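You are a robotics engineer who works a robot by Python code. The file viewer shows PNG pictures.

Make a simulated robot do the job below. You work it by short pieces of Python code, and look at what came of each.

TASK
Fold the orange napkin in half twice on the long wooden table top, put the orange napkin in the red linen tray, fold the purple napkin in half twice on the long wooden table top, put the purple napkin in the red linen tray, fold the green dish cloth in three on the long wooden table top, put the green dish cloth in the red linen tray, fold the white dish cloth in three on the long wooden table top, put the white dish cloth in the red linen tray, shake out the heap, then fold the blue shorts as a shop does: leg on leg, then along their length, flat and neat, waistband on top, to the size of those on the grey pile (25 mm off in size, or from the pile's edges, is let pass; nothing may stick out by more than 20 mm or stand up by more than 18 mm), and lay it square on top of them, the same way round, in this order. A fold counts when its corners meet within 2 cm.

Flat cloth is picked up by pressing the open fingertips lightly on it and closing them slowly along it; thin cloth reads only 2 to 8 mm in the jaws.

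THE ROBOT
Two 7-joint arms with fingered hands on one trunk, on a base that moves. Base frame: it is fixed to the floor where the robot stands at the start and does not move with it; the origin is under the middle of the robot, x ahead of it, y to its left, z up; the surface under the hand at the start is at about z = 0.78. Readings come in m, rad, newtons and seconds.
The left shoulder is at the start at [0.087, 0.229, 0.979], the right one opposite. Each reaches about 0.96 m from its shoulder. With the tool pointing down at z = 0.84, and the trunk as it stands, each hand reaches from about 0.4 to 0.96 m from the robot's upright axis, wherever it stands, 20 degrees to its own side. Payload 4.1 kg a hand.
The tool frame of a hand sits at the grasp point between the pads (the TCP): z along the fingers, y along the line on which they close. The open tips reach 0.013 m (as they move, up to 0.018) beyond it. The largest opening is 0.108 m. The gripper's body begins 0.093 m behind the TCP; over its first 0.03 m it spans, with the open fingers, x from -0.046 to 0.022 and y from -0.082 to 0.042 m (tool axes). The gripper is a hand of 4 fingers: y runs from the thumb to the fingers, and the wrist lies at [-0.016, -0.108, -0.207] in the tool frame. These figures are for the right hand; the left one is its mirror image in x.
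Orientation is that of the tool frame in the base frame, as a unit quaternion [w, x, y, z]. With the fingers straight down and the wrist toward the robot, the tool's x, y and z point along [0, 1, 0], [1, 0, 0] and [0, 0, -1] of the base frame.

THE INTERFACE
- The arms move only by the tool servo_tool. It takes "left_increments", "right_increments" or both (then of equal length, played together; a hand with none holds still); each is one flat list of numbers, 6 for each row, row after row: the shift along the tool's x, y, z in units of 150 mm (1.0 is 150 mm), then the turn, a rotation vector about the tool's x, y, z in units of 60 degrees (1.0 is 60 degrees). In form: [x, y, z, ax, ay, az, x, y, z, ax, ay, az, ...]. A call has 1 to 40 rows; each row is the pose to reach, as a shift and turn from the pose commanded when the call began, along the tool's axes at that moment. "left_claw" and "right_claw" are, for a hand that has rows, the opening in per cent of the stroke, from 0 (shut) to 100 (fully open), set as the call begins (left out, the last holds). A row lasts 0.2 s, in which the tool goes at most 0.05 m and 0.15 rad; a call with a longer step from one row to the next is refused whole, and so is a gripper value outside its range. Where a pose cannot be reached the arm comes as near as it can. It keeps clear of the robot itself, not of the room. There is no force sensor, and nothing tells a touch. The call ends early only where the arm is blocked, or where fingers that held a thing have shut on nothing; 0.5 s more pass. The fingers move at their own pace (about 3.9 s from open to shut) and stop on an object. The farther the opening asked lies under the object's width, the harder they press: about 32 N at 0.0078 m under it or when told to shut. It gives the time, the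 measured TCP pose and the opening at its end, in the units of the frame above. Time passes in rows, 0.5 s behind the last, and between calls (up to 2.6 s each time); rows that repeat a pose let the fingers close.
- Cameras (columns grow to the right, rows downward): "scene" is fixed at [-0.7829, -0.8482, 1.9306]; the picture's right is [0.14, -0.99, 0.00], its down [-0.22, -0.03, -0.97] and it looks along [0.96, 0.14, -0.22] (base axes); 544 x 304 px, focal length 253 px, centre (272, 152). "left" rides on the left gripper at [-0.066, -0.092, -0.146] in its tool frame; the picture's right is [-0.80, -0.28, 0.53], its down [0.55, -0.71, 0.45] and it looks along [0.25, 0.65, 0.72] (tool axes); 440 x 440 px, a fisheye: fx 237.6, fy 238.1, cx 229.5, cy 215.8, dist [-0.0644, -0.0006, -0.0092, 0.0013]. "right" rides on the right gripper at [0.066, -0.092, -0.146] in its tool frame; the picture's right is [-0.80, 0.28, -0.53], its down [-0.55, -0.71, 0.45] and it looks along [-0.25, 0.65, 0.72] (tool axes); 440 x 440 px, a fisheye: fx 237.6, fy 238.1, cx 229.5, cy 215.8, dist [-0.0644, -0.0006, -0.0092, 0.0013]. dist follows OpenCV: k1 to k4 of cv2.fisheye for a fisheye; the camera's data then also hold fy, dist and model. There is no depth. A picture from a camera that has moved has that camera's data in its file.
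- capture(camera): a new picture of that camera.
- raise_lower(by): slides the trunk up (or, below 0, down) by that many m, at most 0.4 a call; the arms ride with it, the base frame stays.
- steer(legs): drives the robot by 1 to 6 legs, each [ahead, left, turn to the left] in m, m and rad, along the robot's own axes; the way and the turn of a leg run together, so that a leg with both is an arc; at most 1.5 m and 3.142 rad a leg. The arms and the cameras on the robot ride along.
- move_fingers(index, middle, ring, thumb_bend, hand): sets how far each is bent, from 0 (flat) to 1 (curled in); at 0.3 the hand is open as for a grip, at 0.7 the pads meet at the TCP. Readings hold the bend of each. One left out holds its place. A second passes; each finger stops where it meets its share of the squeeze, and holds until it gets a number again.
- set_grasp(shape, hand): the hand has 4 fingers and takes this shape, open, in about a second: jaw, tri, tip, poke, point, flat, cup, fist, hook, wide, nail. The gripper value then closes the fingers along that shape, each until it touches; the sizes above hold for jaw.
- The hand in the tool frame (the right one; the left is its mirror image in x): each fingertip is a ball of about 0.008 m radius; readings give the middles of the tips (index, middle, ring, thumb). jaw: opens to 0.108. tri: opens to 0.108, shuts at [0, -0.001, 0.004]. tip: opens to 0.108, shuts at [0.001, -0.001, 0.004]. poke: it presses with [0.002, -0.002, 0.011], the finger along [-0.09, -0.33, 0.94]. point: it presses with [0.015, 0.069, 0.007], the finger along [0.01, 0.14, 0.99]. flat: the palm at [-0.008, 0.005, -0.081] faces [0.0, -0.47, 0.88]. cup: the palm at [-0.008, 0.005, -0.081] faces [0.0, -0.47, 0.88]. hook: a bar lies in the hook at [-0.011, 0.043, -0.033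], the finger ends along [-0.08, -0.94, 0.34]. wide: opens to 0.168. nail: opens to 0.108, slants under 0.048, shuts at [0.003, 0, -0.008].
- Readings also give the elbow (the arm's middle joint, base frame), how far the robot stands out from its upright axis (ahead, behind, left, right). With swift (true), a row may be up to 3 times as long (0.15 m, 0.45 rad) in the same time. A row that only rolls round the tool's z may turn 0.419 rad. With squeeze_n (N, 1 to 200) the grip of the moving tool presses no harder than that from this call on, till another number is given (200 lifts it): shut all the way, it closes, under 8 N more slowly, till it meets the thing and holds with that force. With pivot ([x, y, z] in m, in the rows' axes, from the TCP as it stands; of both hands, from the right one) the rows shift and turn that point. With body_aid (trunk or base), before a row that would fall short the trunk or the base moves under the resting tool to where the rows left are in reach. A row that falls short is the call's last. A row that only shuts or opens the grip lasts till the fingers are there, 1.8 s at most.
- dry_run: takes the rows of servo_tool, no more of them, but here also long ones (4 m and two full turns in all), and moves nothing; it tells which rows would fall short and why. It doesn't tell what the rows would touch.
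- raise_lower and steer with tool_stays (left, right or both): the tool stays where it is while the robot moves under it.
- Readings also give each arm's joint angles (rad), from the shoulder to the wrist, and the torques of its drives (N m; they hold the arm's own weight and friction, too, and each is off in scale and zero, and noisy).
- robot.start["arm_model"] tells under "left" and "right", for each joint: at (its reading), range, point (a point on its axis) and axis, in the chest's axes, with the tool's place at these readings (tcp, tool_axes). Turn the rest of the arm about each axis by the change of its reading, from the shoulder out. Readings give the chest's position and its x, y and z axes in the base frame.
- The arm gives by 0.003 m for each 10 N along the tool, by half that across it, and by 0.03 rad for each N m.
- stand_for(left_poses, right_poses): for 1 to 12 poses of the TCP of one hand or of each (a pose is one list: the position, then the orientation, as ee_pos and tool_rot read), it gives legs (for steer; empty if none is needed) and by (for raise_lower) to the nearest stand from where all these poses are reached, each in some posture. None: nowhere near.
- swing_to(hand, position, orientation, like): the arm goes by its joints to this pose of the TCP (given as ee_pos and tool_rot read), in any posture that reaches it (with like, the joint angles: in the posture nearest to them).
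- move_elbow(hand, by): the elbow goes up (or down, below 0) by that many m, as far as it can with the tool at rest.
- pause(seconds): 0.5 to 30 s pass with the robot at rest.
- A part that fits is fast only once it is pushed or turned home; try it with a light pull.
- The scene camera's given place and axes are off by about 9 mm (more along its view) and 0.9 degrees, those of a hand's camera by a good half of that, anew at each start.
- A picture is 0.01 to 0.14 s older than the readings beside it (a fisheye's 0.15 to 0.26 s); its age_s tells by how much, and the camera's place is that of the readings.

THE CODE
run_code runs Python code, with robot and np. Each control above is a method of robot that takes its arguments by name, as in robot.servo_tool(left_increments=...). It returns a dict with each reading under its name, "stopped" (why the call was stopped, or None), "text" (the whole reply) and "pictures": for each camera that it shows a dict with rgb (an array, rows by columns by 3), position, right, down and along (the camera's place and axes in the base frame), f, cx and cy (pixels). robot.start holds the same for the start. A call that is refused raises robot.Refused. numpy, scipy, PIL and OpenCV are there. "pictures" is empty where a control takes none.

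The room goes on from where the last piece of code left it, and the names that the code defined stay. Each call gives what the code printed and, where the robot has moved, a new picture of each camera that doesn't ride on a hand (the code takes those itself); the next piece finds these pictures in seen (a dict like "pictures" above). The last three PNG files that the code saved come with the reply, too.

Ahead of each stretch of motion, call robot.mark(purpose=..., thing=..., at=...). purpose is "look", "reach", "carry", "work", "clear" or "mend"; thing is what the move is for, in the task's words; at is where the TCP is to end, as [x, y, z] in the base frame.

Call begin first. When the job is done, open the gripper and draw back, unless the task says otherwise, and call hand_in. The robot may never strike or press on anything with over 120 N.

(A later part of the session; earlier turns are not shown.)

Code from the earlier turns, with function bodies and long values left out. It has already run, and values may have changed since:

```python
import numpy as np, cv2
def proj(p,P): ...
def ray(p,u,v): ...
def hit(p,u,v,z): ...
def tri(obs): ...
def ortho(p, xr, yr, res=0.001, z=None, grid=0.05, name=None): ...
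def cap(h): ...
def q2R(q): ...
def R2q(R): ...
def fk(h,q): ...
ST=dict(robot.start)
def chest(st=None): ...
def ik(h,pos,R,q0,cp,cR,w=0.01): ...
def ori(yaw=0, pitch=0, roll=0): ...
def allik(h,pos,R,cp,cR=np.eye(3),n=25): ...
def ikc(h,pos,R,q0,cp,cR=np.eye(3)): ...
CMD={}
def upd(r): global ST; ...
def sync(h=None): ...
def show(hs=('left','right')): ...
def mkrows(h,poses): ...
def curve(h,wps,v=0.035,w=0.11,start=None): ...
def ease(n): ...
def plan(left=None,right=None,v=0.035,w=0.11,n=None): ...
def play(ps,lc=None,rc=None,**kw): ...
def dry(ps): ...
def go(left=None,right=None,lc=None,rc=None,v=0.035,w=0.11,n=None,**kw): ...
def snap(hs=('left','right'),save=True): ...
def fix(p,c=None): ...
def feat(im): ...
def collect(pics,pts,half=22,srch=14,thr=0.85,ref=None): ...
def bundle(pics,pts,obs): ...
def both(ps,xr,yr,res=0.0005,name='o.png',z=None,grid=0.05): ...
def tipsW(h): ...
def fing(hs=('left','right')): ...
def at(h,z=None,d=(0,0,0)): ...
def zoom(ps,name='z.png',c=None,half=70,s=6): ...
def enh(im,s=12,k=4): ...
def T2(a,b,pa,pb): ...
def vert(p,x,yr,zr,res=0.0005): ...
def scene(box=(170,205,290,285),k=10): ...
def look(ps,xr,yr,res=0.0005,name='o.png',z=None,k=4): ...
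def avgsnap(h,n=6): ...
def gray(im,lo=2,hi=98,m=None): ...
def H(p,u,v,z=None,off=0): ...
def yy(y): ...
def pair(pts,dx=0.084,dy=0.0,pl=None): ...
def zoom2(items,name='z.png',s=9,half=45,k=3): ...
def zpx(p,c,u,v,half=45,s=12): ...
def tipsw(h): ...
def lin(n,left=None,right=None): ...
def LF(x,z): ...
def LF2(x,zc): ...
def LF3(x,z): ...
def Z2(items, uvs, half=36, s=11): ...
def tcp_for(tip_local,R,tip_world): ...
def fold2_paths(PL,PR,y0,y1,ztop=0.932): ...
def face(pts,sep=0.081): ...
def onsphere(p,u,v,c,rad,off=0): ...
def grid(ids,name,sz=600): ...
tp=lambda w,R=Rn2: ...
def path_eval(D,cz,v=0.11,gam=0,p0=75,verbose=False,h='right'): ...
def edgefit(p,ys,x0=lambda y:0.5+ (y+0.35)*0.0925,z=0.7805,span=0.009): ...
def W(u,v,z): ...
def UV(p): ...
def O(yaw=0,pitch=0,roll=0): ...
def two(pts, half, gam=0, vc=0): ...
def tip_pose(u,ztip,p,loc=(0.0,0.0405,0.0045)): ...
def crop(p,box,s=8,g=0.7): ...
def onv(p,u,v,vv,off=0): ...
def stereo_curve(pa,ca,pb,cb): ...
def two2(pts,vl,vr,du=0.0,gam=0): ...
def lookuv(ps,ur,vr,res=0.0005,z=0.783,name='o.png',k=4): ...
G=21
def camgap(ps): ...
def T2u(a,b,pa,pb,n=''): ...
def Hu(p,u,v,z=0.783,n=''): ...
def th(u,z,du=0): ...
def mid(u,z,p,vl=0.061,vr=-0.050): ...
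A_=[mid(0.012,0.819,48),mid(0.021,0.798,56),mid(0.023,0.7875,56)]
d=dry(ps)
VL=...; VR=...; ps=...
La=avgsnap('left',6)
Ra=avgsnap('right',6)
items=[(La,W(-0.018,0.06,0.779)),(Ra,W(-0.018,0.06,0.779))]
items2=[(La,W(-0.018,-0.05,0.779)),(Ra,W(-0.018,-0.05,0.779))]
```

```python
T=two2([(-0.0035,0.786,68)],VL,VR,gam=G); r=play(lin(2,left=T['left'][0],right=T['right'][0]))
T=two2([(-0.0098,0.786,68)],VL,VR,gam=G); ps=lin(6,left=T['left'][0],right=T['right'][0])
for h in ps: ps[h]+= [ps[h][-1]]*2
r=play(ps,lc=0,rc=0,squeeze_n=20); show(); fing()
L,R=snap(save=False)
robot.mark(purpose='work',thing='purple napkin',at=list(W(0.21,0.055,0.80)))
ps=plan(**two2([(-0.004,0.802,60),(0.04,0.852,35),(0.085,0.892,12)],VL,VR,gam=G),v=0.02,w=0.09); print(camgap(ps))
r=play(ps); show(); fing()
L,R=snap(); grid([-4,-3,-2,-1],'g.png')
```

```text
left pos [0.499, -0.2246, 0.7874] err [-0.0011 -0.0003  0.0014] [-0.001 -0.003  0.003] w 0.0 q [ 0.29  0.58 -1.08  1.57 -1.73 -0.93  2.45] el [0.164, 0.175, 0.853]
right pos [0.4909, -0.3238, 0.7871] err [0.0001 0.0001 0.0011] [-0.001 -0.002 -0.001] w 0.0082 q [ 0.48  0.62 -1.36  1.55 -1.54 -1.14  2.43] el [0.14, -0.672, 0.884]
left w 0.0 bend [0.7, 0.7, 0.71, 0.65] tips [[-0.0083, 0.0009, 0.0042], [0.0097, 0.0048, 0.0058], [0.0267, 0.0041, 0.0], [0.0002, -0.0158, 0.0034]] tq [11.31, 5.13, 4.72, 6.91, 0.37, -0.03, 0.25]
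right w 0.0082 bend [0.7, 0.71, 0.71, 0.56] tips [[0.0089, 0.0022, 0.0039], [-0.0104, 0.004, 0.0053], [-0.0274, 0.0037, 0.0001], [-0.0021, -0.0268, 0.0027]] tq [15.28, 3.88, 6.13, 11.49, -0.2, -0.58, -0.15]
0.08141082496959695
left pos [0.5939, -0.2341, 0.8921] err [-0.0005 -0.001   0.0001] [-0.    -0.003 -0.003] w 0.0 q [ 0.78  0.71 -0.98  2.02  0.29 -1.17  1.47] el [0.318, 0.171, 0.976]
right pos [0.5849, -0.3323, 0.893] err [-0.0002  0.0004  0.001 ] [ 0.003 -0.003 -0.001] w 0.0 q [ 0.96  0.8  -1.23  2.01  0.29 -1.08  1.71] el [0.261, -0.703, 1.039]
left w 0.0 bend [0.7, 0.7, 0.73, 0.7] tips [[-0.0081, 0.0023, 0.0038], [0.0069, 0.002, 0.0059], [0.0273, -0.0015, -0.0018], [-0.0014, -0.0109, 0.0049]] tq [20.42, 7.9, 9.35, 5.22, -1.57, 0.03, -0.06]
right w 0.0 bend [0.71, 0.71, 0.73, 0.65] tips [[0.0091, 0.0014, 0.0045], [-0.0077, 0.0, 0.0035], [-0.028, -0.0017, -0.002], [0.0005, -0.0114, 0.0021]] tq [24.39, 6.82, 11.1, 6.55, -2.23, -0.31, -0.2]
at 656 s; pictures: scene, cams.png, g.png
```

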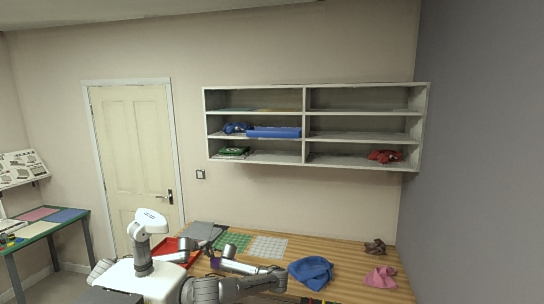

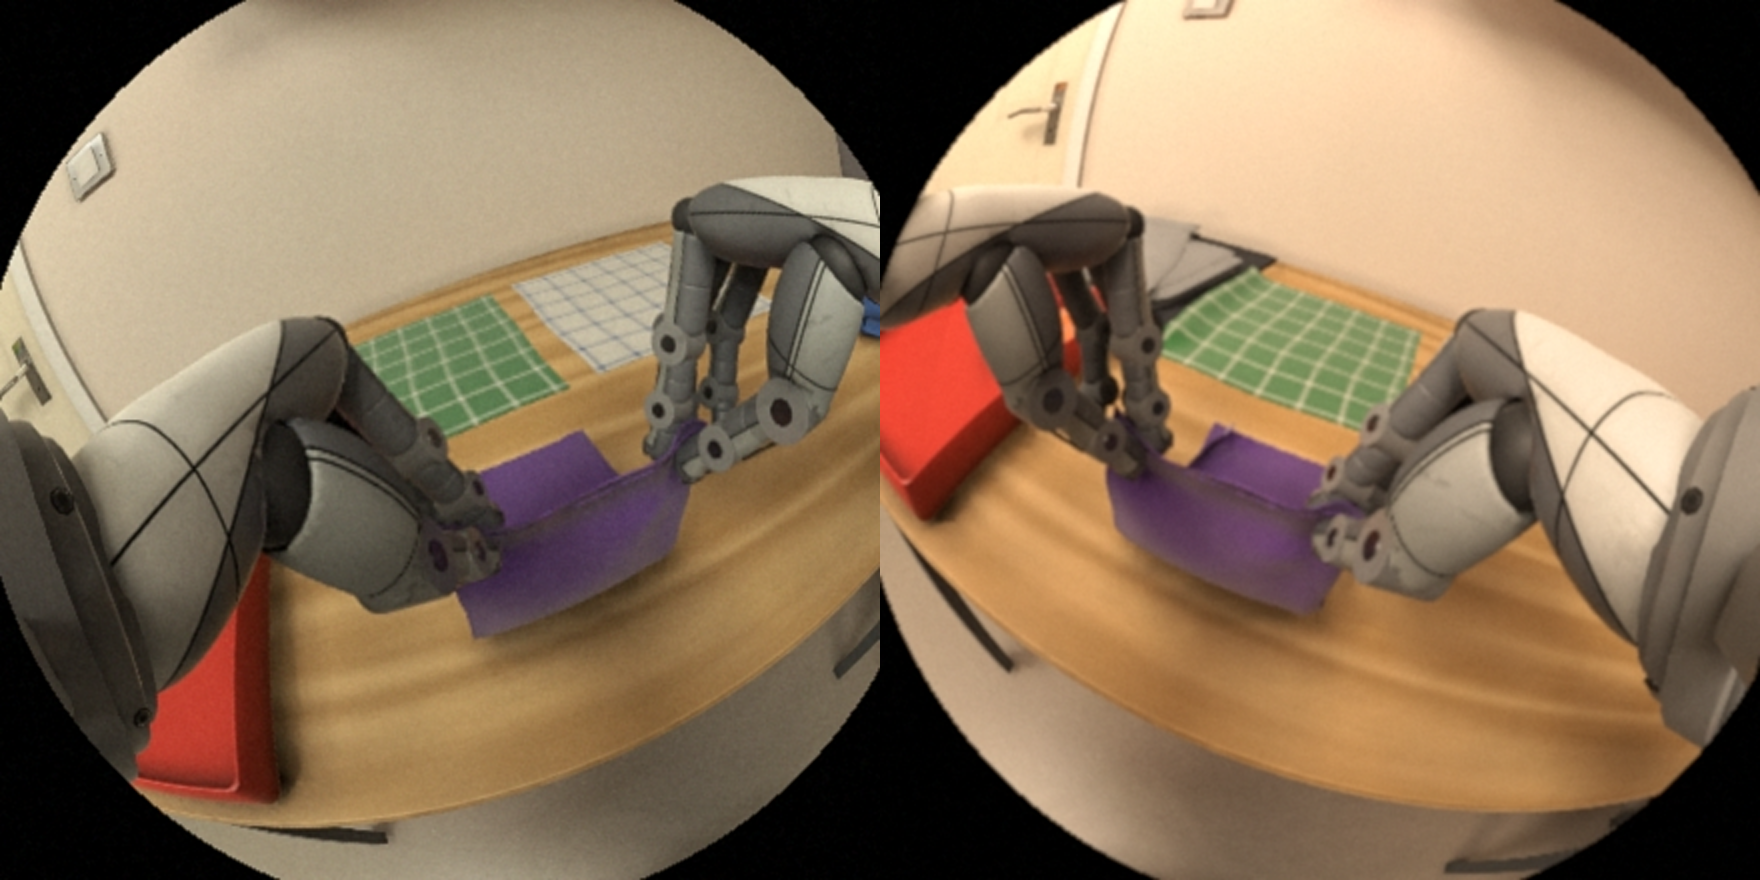

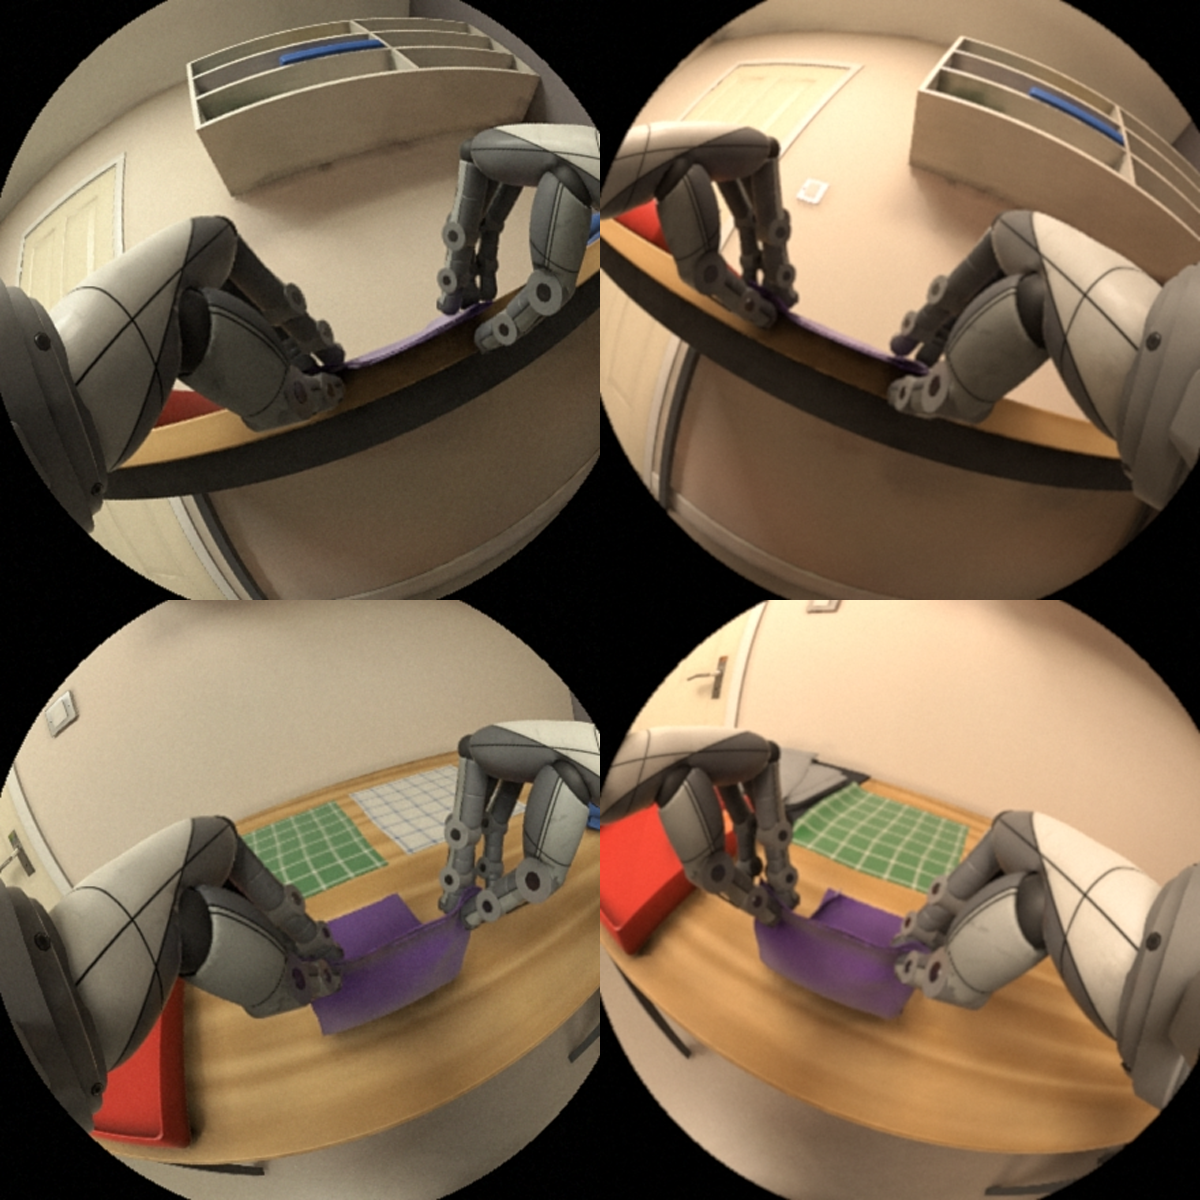

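```python
La=avgsnap('left',6); Ra=avgsnap('right',6)
Hu(La,584,431,0.785,'FR'); Hu(Ra,1215,424,0.782,'FLbottom'); Hu(Ra,1232,430,0.787,'FLtop')
print(np.round([UV(t) for t in tipsw('left')],4),np.round([UV(t) for t in tipsw('right')],4))
zoom2([(Ra,CMD['left'][0]),(La,CMD['right'][0])],half=30,s=13)
zoom2([(Ra,W(0.22,0.06,0.785)),(La,W(0.22,-0.04,0.785))],name='z2.png',half=24,s=16)
lookuv([La,Ra],(0.03,0.28),(-0.10,0.10),z=0.784,res=0.0004)
```

```text
FR [ 0.2265 -0.0534  0.785 ]
FLbottom [0.2323 0.0742 0.782 ]
FLtop [0.2275 0.057  0.787 ]
[[0.0869 0.0451 0.892 ]
 [0.0882 0.0583 0.8847]
 [0.0849 0.0801 0.8839]
 [0.0747 0.051  0.8858]] [[ 0.0863 -0.0345  0.8924]
 [ 0.086  -0.0505  0.8871]
 [ 0.0848 -0.0714  0.8846]
 [ 0.0739 -0.0434  0.8889]]
at 660 s; pictures: z.png, z2.png, o.png
```

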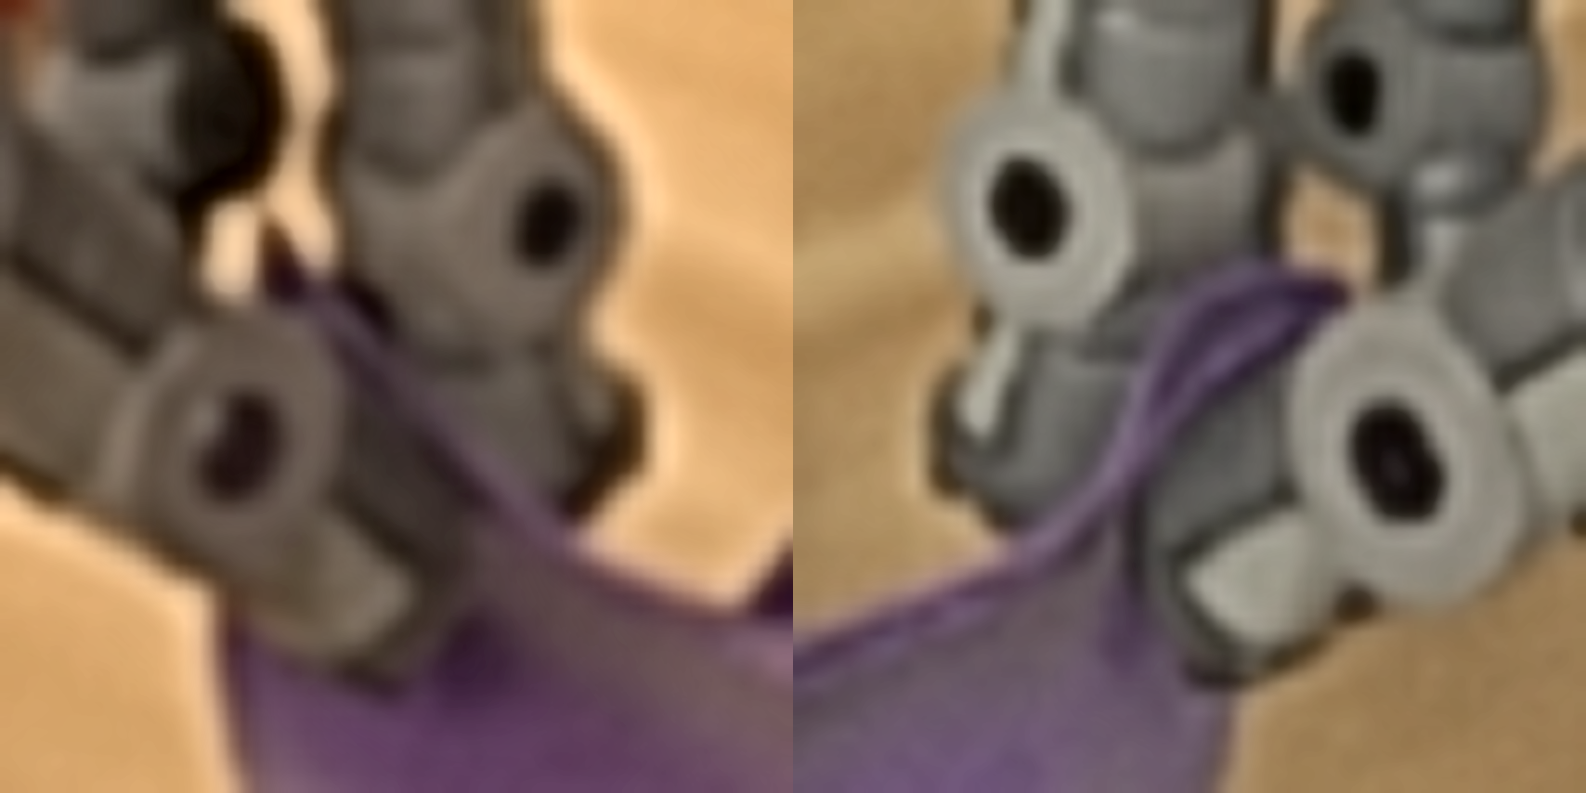

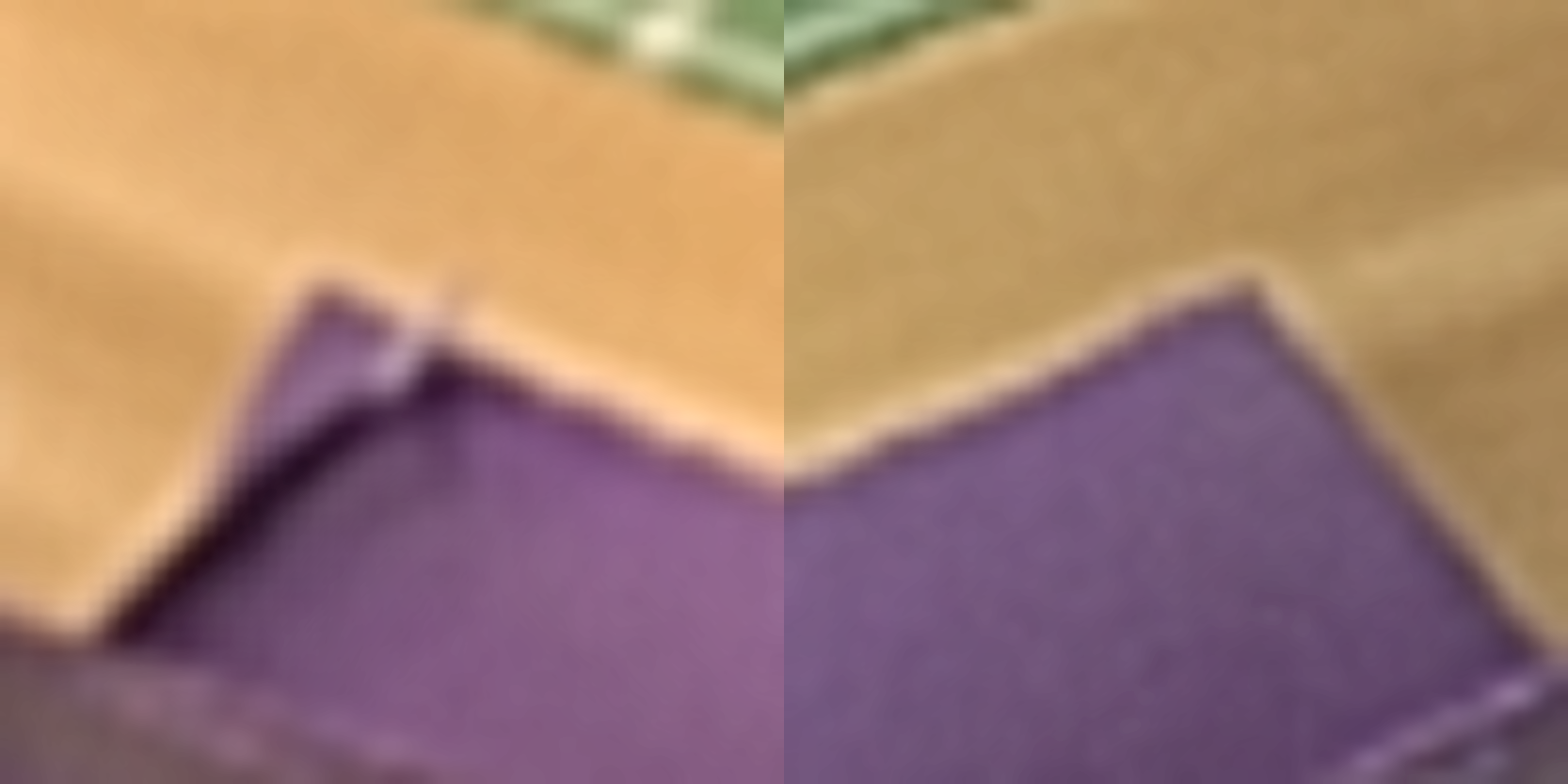

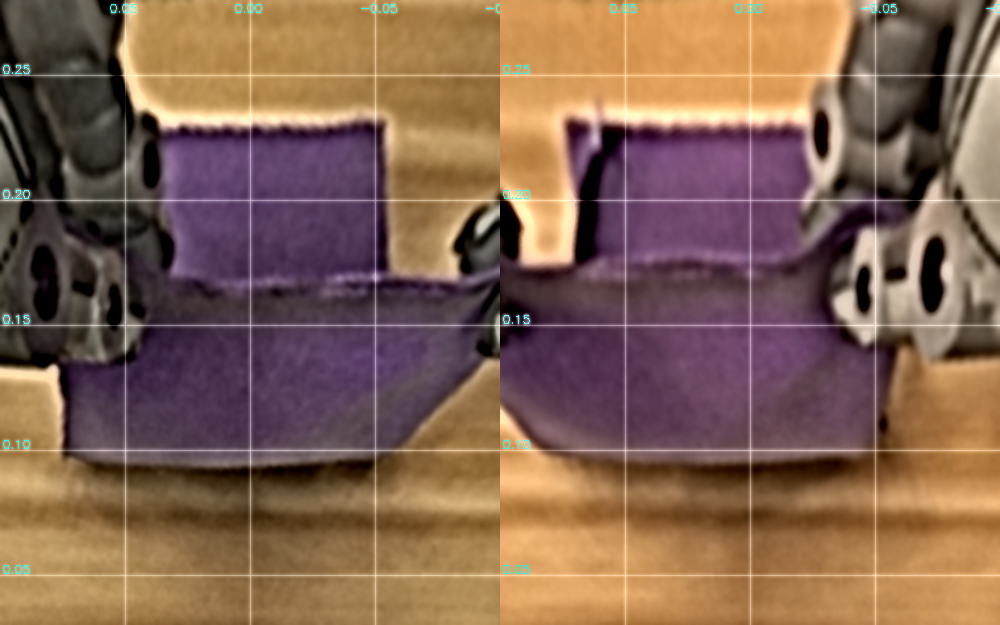

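```python
VL2,VR2=VL+0.002,VR+0.002
ps=plan(**two2([(0.12,0.893,0),(0.152,0.863,-9),(0.187,0.830,-16),(0.215,0.804,-22)],VL2,VR2,gam=G),v=0.017,w=0.08); print(camgap(ps))
d=dry(ps)
if 'every row is in reach' in d['text']:
    r=play(ps); show(); fing()
    L,R=snap(); La=avgsnap('left',3); Ra=avgsnap('right',3)
    lookuv([La,Ra],(0.05,0.28),(-0.10,0.10),z=0.787,res=0.0004)
```

```text
0.08141082496959691
every row is in reach
left fingertips at the last pose, as now bent (base frame): [[0.724, -0.253, 0.803], [0.723, -0.239, 0.796], [0.721, -0.217, 0.798], [0.712, -0.245, 0.805]]
right fingertips at the last pose, as now bent (base frame): [[0.717, -0.333, 0.804], [0.712, -0.349, 0.799], [0.708, -0.369, 0.798], [0.705, -0.34, 0.808]]
left pos [0.7241, -0.2447, 0.8038] err [ 0.     -0.0014 -0.0002] [-0.005 -0.003 -0.004] w 0.0 q [ 1.15  0.4  -0.98  0.96  1.18 -1.12  0.87] el [0.399, 0.018, 1.049]
right pos [0.7163, -0.3425, 0.8046] err [0.0015 0.0003 0.0006] [ 0.006 -0.002  0.004] w 0.0 q [ 1.26  0.41 -1.22  0.92  1.39 -1.    0.9 ] el [0.354, -0.547, 1.083]
left w 0.0 bend [0.7, 0.7, 0.73, 0.7] tips [[-0.0081, 0.0023, 0.0038], [0.0069, 0.002, 0.0059], [0.0273, -0.0015, -0.0018], [-0.0014, -0.0109, 0.0049]] tq [27.39, 7.66, 6.13, 3.75, -1.29, 0.25, 0.02]
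right w 0.0 bend [0.7, 0.71, 0.73, 0.66] tips [[0.0064, 0.0025, 0.0044], [-0.0081, 0.0009, 0.0049], [-0.0277, -0.002, -0.0012], [0.0002, -0.0098, 0.003]] tq [31.87, 8.14, 7.76, 4.0, -2.01, 0.14, -0.22]
at 667 s; pictures: scene, cams.png, o.png
```

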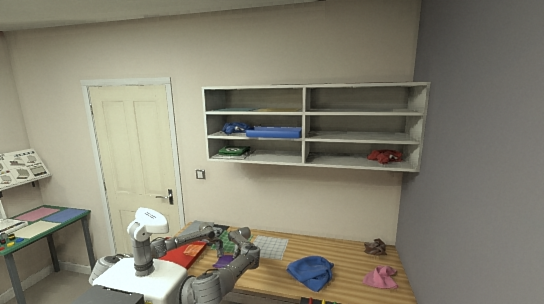

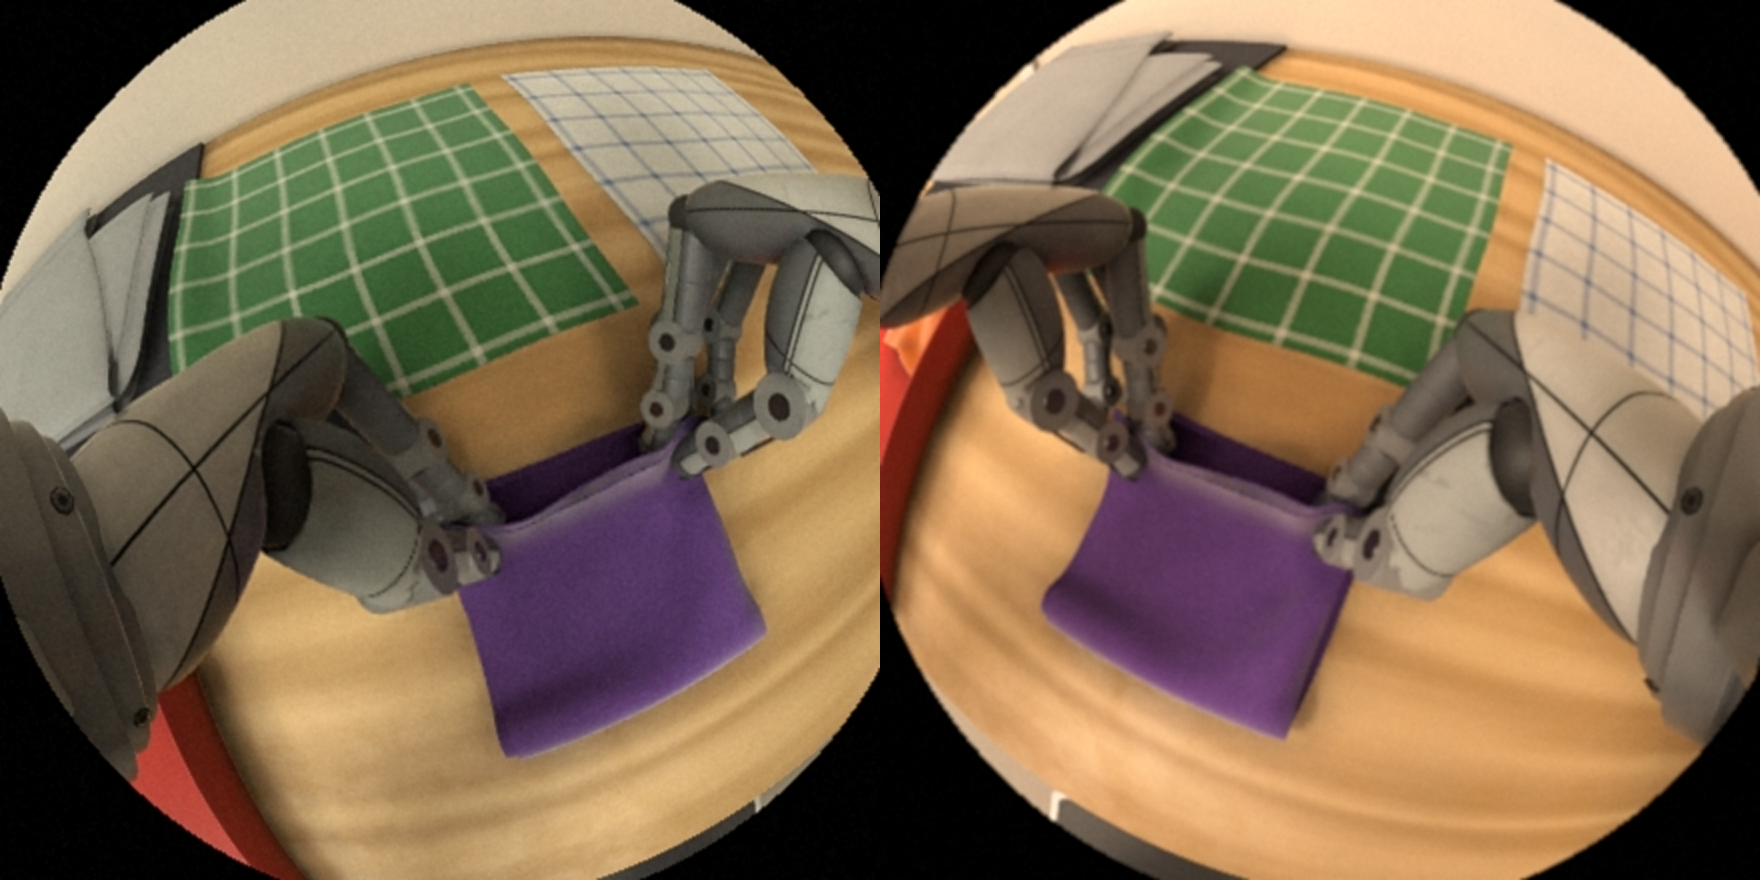

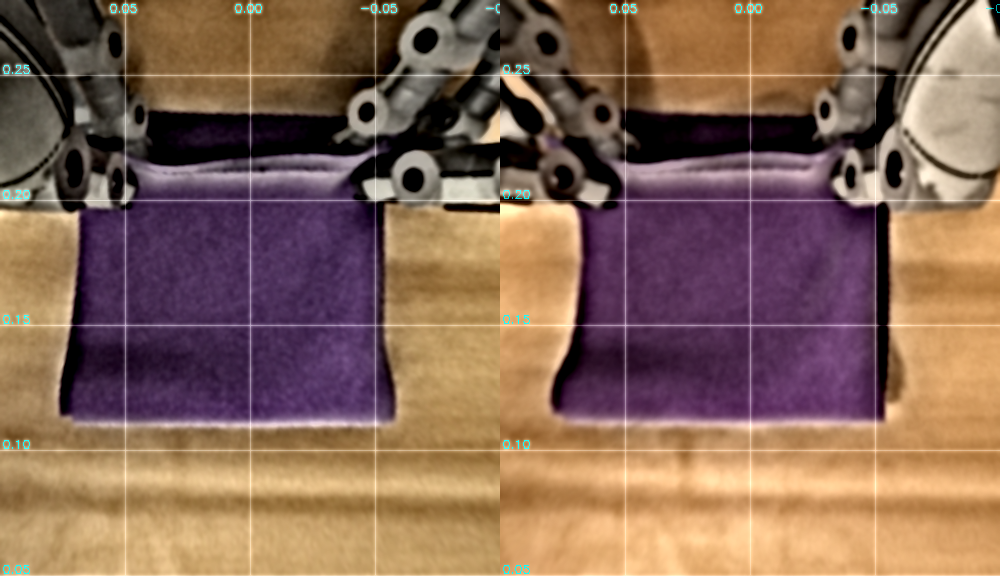

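```python
robot.mark(purpose='clear',thing='purple napkin',at=list(W(0.2,0.07,0.87)))
T=two2([(0.230,0.8035,-4)],VL2,VR2,gam=G)
r=play(lin(5,left=T['left'][0],right=T['right'][0]),lc=25,rc=25)
Ls=[(W(0.25,VL2,0.803),O(0,3,-G)),(W(0.258,VL2,0.825),O(0,3,-G)),(W(0.235,0.105,0.865),O(-15,0,-10))]
Rs=[(W(0.25,VR2,0.803),O(0,3,G)),(W(0.258,VR2,0.825),O(0,3,G)),(W(0.235,-0.085,0.865),O(15,0,10))]
ps=plan(left=Ls,right=Rs,v=0.018,w=0.06); print(camgap(ps))
r=play(ps); show()
L,R=snap(); La=avgsnap('left',5); Ra=avgsnap('right',5)
lookuv([La,Ra],(0.05,0.28),(-0.10,0.10),z=0.787,res=0.0004)
items=[(La,W(0.23,0.068,0.787)),(Ra,W(0.23,0.068,0.787))]; zoom2(items,half=24,s=16,k=5)
```

```text
0.08124131775990732
left pos [0.7474, -0.1979, 0.8658] err [-0.0011 -0.0006  0.0008] [0.001 0.002 0.002] w 0.0258 q [ 1.13  0.64 -1.08  1.33  0.99 -0.93  0.76] el [0.392, 0.104, 1.071]
right pos [0.7317, -0.3867, 0.8659] err [ 0.0009 -0.0002  0.0009] [ 0.    -0.002  0.002] w 0.0265 q [ 1.29  0.65 -1.37  1.31  1.1  -0.76  0.89] el [0.335, -0.629, 1.121]
at 672 s; pictures: scene, cams.png, o.png, z.png
```

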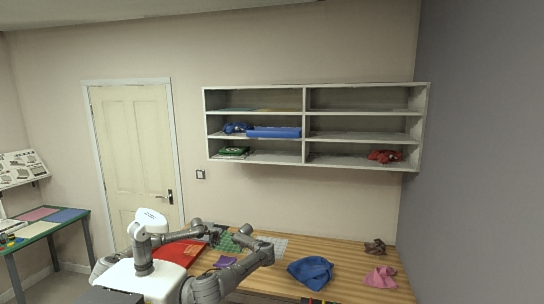

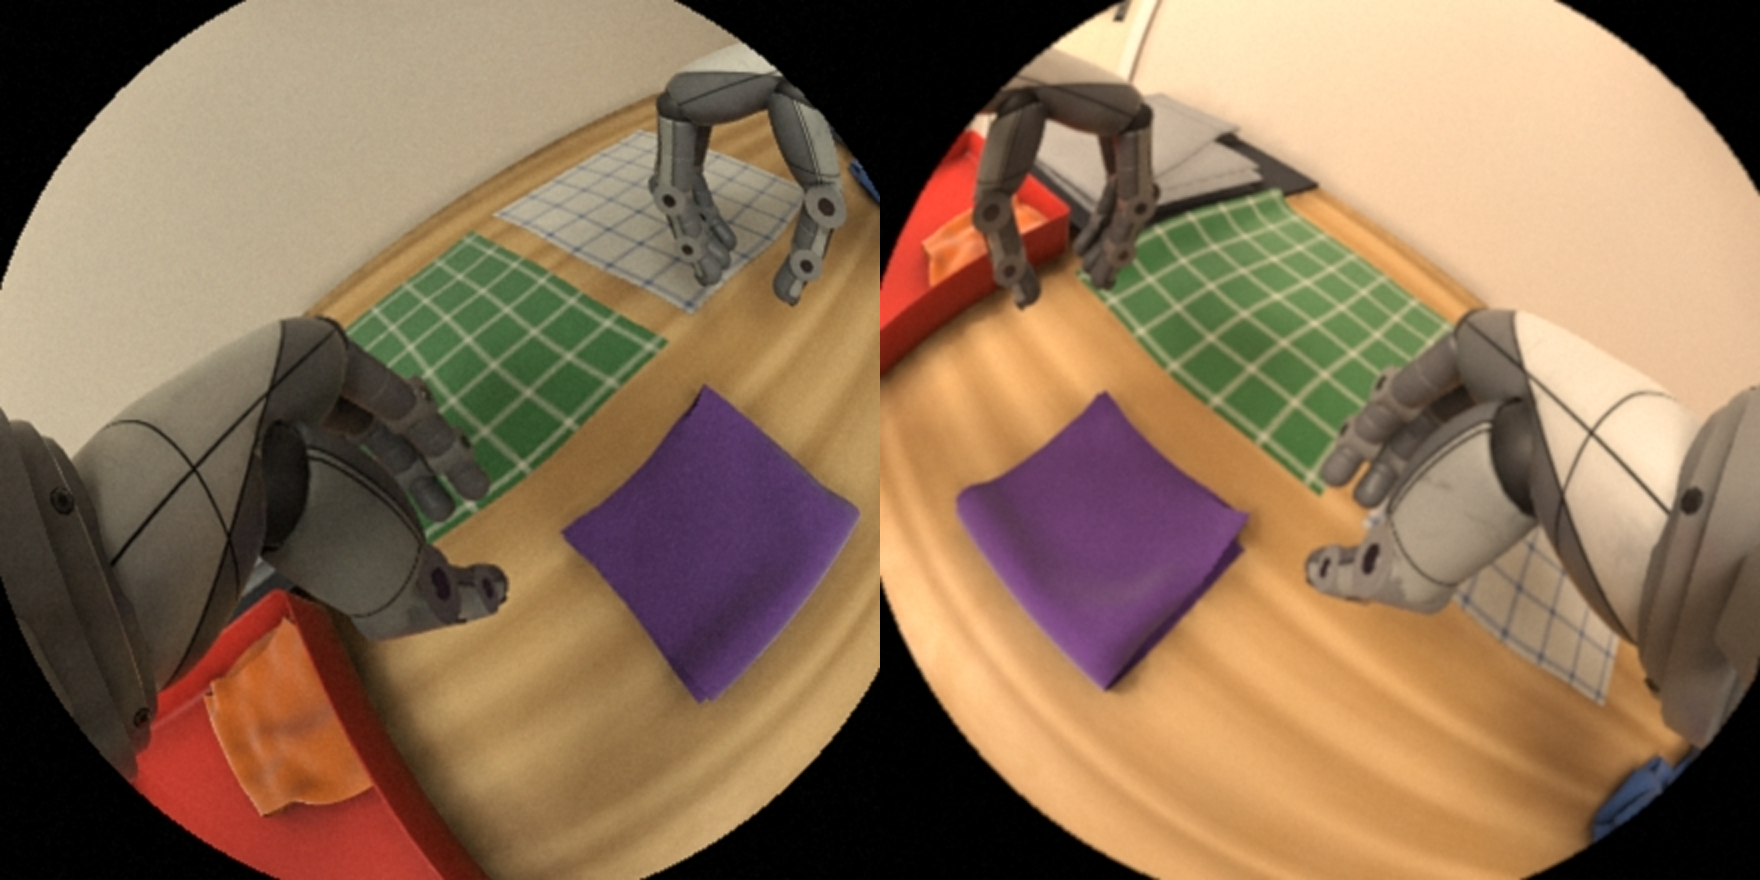

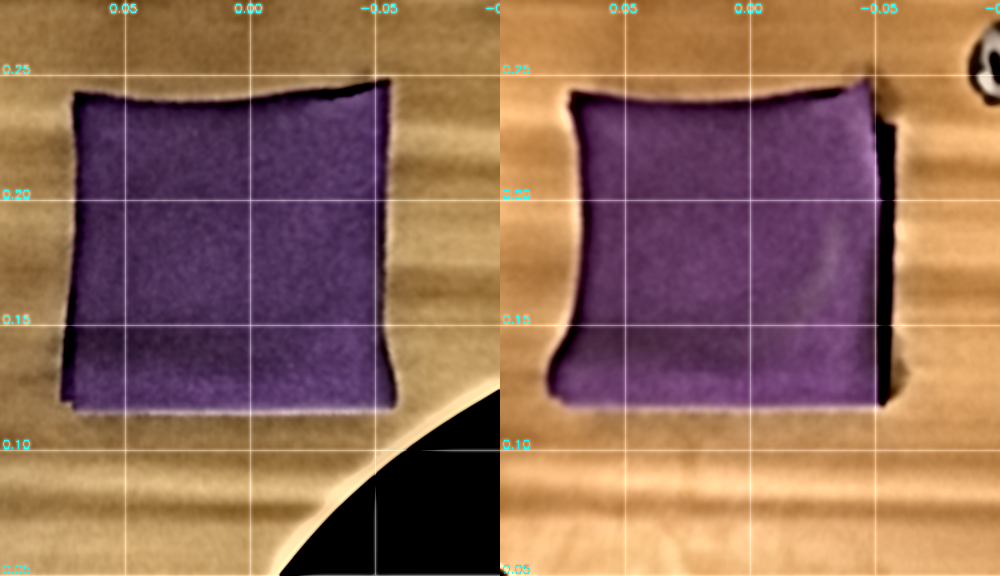

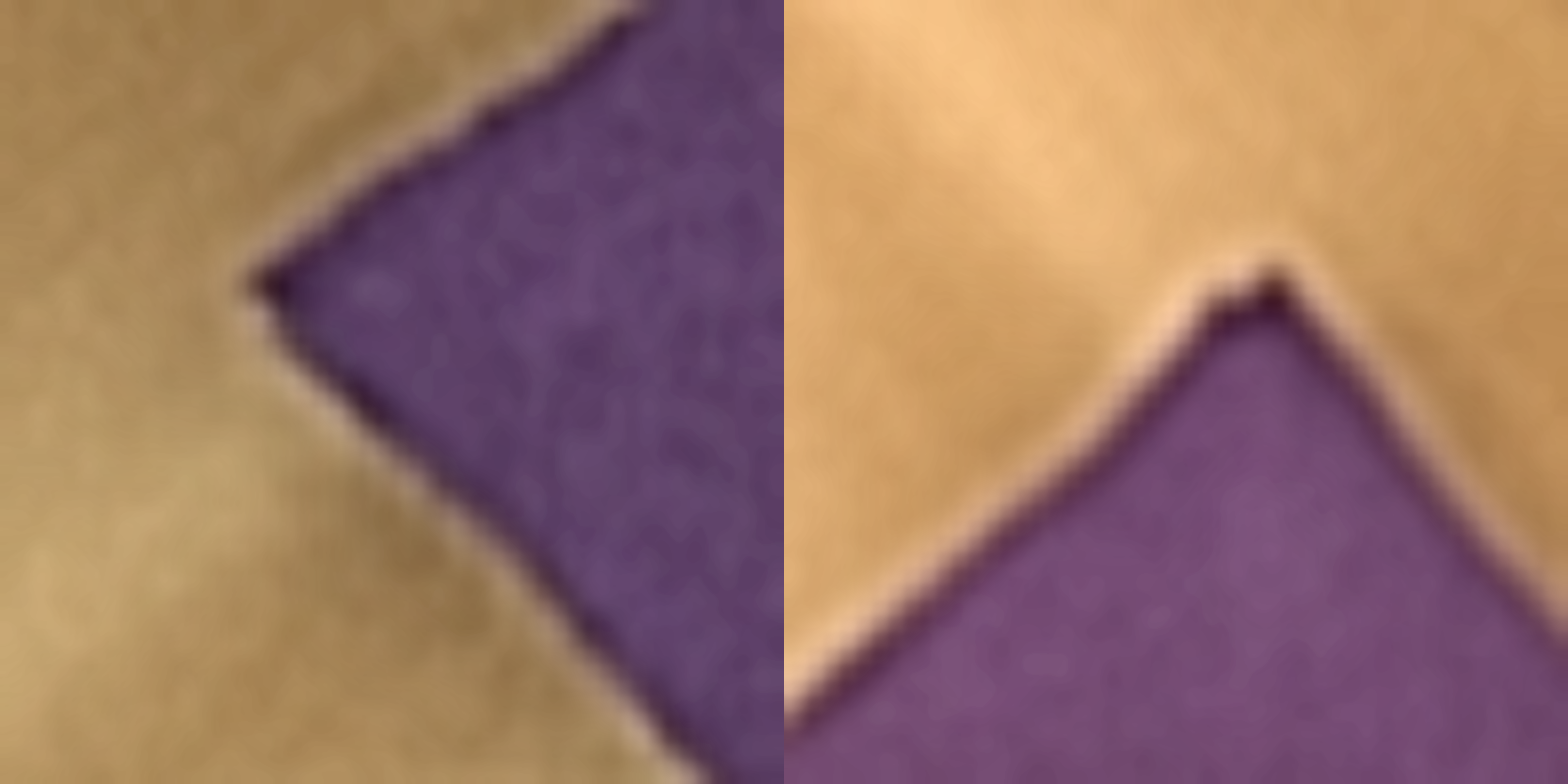

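```python
T2u(La,Ra,(705,384),(1248,511),'right top'); Hu(Ra,1243,549,0.783,'right bottom'); T2u(La,Ra,(563,533),(1105,392),'left')
robot.mark(purpose='reach',thing='purple napkin',at=list(W(0.187,0.006,0.792)))
ps=plan(left=[(W(0.20,0.03,0.85),O(-3,0,-2)),(W(0.187,0.006,0.82),O(0,0.8)),(W(0.187,0.006,0.7925),O(0,0.8))],right=[(W(0.19,-0.18,0.875),O(20,2,4)),(W(0.10,-0.22,0.875),O(35,5,0))],v=0.025); print(camgap(ps))
d=dry(ps)
if 'every row is in reach' in d['text'] and camgap(ps)>0.065:
    r=play(ps,lc=39); show()
    robot.mark(purpose='carry',thing='purple napkin',at=list(W(0.047,0.006,0.7925)))
    r=play(plan(left=[(W(0.049,0.006,0.7922),O(0,0.8))],v=0.02)); show()
    L,R=snap(); La=avgsnap('left',3); Ra=avgsnap('right',3)
    lookuv([La,Ra],(-0.05,0.16),(-0.10,0.10),z=0.787,res=0.0004)
```

```text
right top [ 0.2415 -0.0469  0.8021] 0.0007
right bottom [ 0.2314 -0.0571  0.783 ]
left [0.2415 0.0697 0.7882] 0.0005
0.14639761111429306
every row is in reach
left fingertips at the last pose, as now bent (base frame): [[0.711, -0.302, 0.789], [0.713, -0.284, 0.788], [0.714, -0.266, 0.793], [0.669, -0.289, 0.788]]
right fingertips at the last pose, as now bent (base frame): [[0.599, -0.491, 0.873], [0.608, -0.507, 0.873], [0.617, -0.522, 0.876], [0.566, -0.52, 0.87]]
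left pos [0.6901, -0.2925, 0.7944] err [-0.0013 -0.0011  0.0019] [ 0.002 -0.002  0.001] w 0.0428 q [ 1.09  0.38 -1.24  1.32  0.52 -1.2   1.3 ] el [0.387, 0.018, 1.02]
right pos [0.5842, -0.5093, 0.875] err [ 0.0004 -0.0009  0.    ] [-0.001 -0.002  0.   ] w 0.0265 q [ 1.14  1.16 -1.4   1.92  0.94 -0.61  0.69] el [0.21, -0.782, 1.155]
left pos [0.5531, -0.2805, 0.7944] err [-0.0009 -0.0019  0.0022] [ 0.001 -0.    -0.002] w 0.0418 q [ 0.95  0.5  -1.27  1.84  0.37 -1.5   1.51] el [0.36, 0.078, 0.985]
right pos [0.5842, -0.5087, 0.8756] err [ 0.0004 -0.0003  0.0006] [-0.001 -0.002  0.   ] w 0.0265 q [ 1.14  1.16 -1.4   1.92  0.94 -0.61  0.69] el [0.21, -0.782, 1.154]
at 678 s; pictures: scene, cams.png, o.png
```

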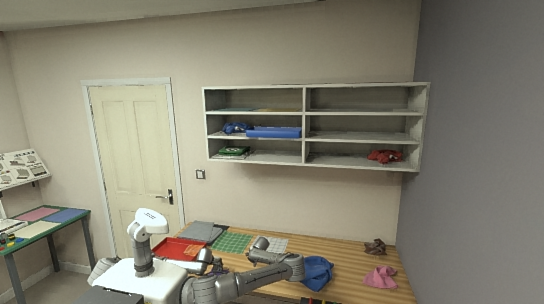

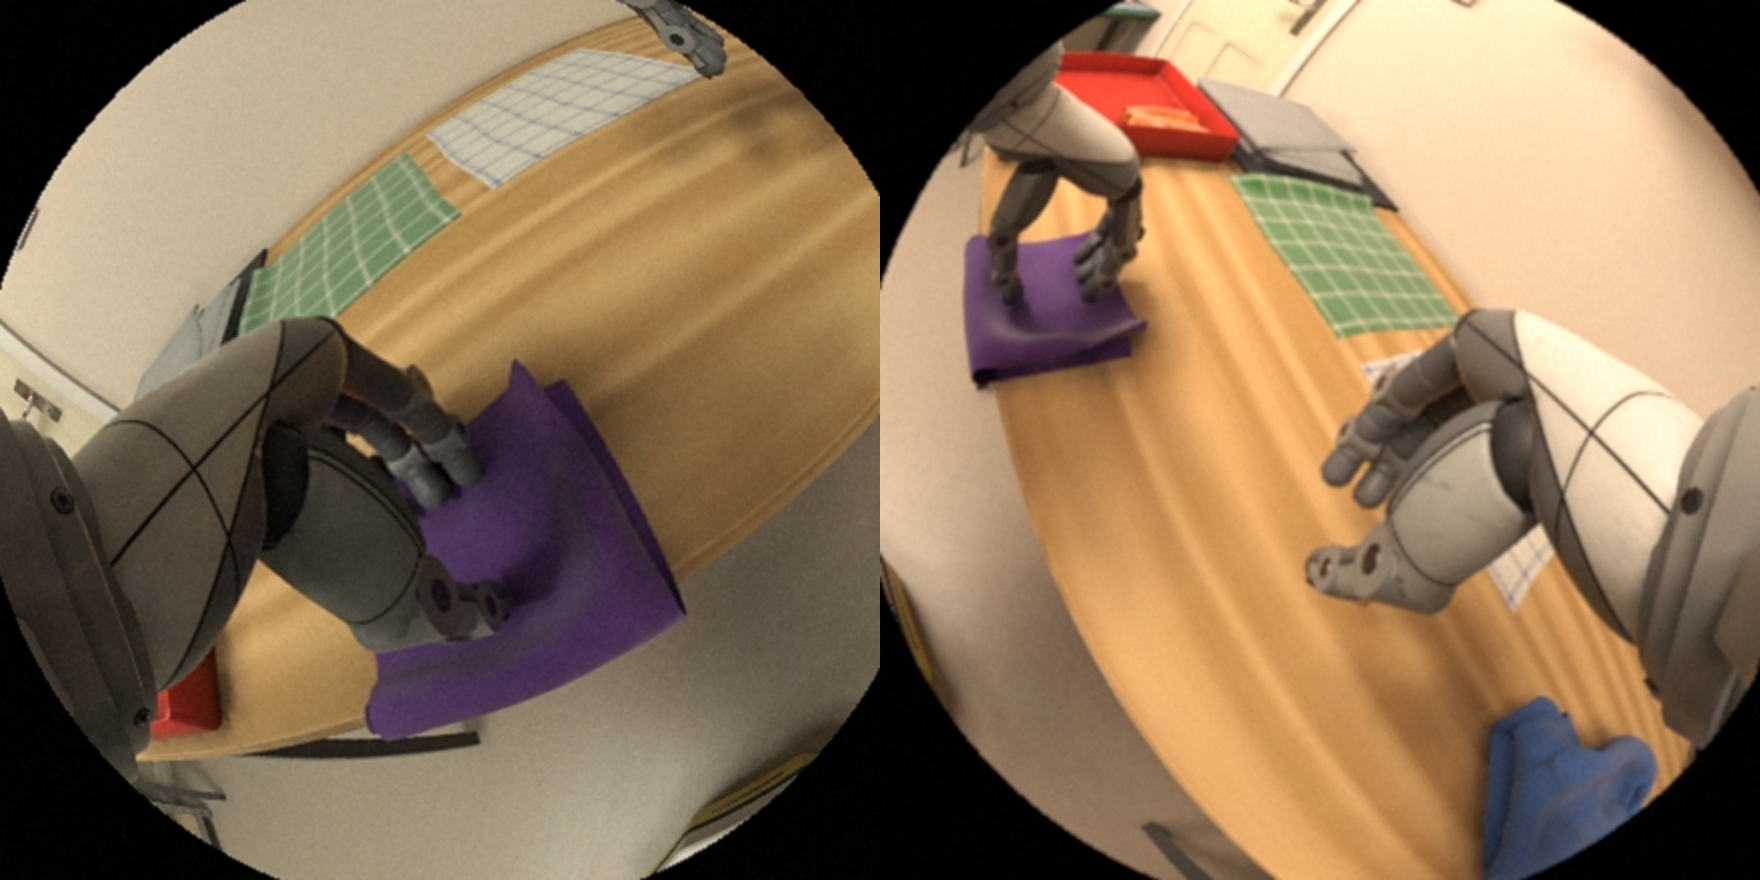

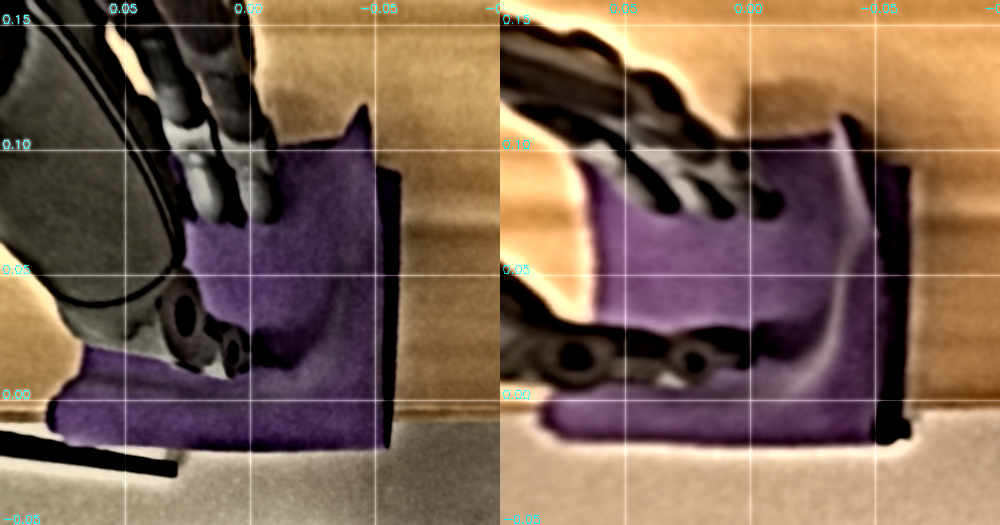

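```python
r=play(plan(left=[(W(0.042,0.006,0.7922),O(0,0.8))],v=0.008))
robot.mark(purpose='reach',thing='purple napkin',at=list(W(-0.0125,0.006,0.788)))
ps=plan(left=[(W(0.04,0.006,0.825),O(0,5)),(W(-0.005,0.006,0.845),O(0,25)),(W(-0.035,0.006,0.815),O(0,50)),(W(-0.028,0.006,0.785),O(0,64)),(W(-0.011,0.006,0.783),O(0,68))],v=0.025,w=0.11)
tt=np.array([UV(p+R_.apply([0.003,-0.034,0.003])) for p,R_ in ps['left']]); print(np.round(tt[:,[0,2]],3).tolist())
d=dry(ps)
if 'every row is in reach' in d['text']:
    r=play(ps,lc=48); show(); print(np.round([UV(t) for t in tipsw('left')],4))
    L,R=snap()
```

```text
[[0.008, 0.8], [0.007, 0.818], [-0.001, 0.825], [-0.016, 0.828], [-0.032, 0.829], [-0.04, 0.824], [-0.048, 0.815], [-0.054, 0.803], [-0.055, 0.791], [-0.052, 0.776], [-0.045, 0.758], [-0.034, 0.752], [-0.021, 0.75]]
every row is in reach
left fingertips at the last pose, as now bent (base frame): [[0.507, -0.284, 0.808], [0.509, -0.266, 0.808], [0.508, -0.247, 0.81], [0.486, -0.271, 0.755]]
left pos [0.494, -0.2739, 0.7827] err [-0.0003 -0.0009 -0.0003] [ 0.004 -0.     0.002] w 0.0524 q [ 0.7   0.39 -1.7   1.49 -1.1  -1.7   2.07] el [0.284, 0.07, 0.89]
right pos [0.5843, -0.5087, 0.8752] err [ 0.0005 -0.0003  0.0002] [-0.001 -0.002  0.   ] w 0.0265 q [ 1.14  1.16 -1.4   1.92  0.94 -0.61  0.69] el [0.21, -0.782, 1.154]
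[[ 0.005  -0.0025  0.8119]
 [ 0.0049  0.0149  0.812 ]
 [ 0.0025  0.0326  0.8141]
 [-0.0206  0.0084  0.7501]]
at 682 s; pictures: scene, cams.png
```

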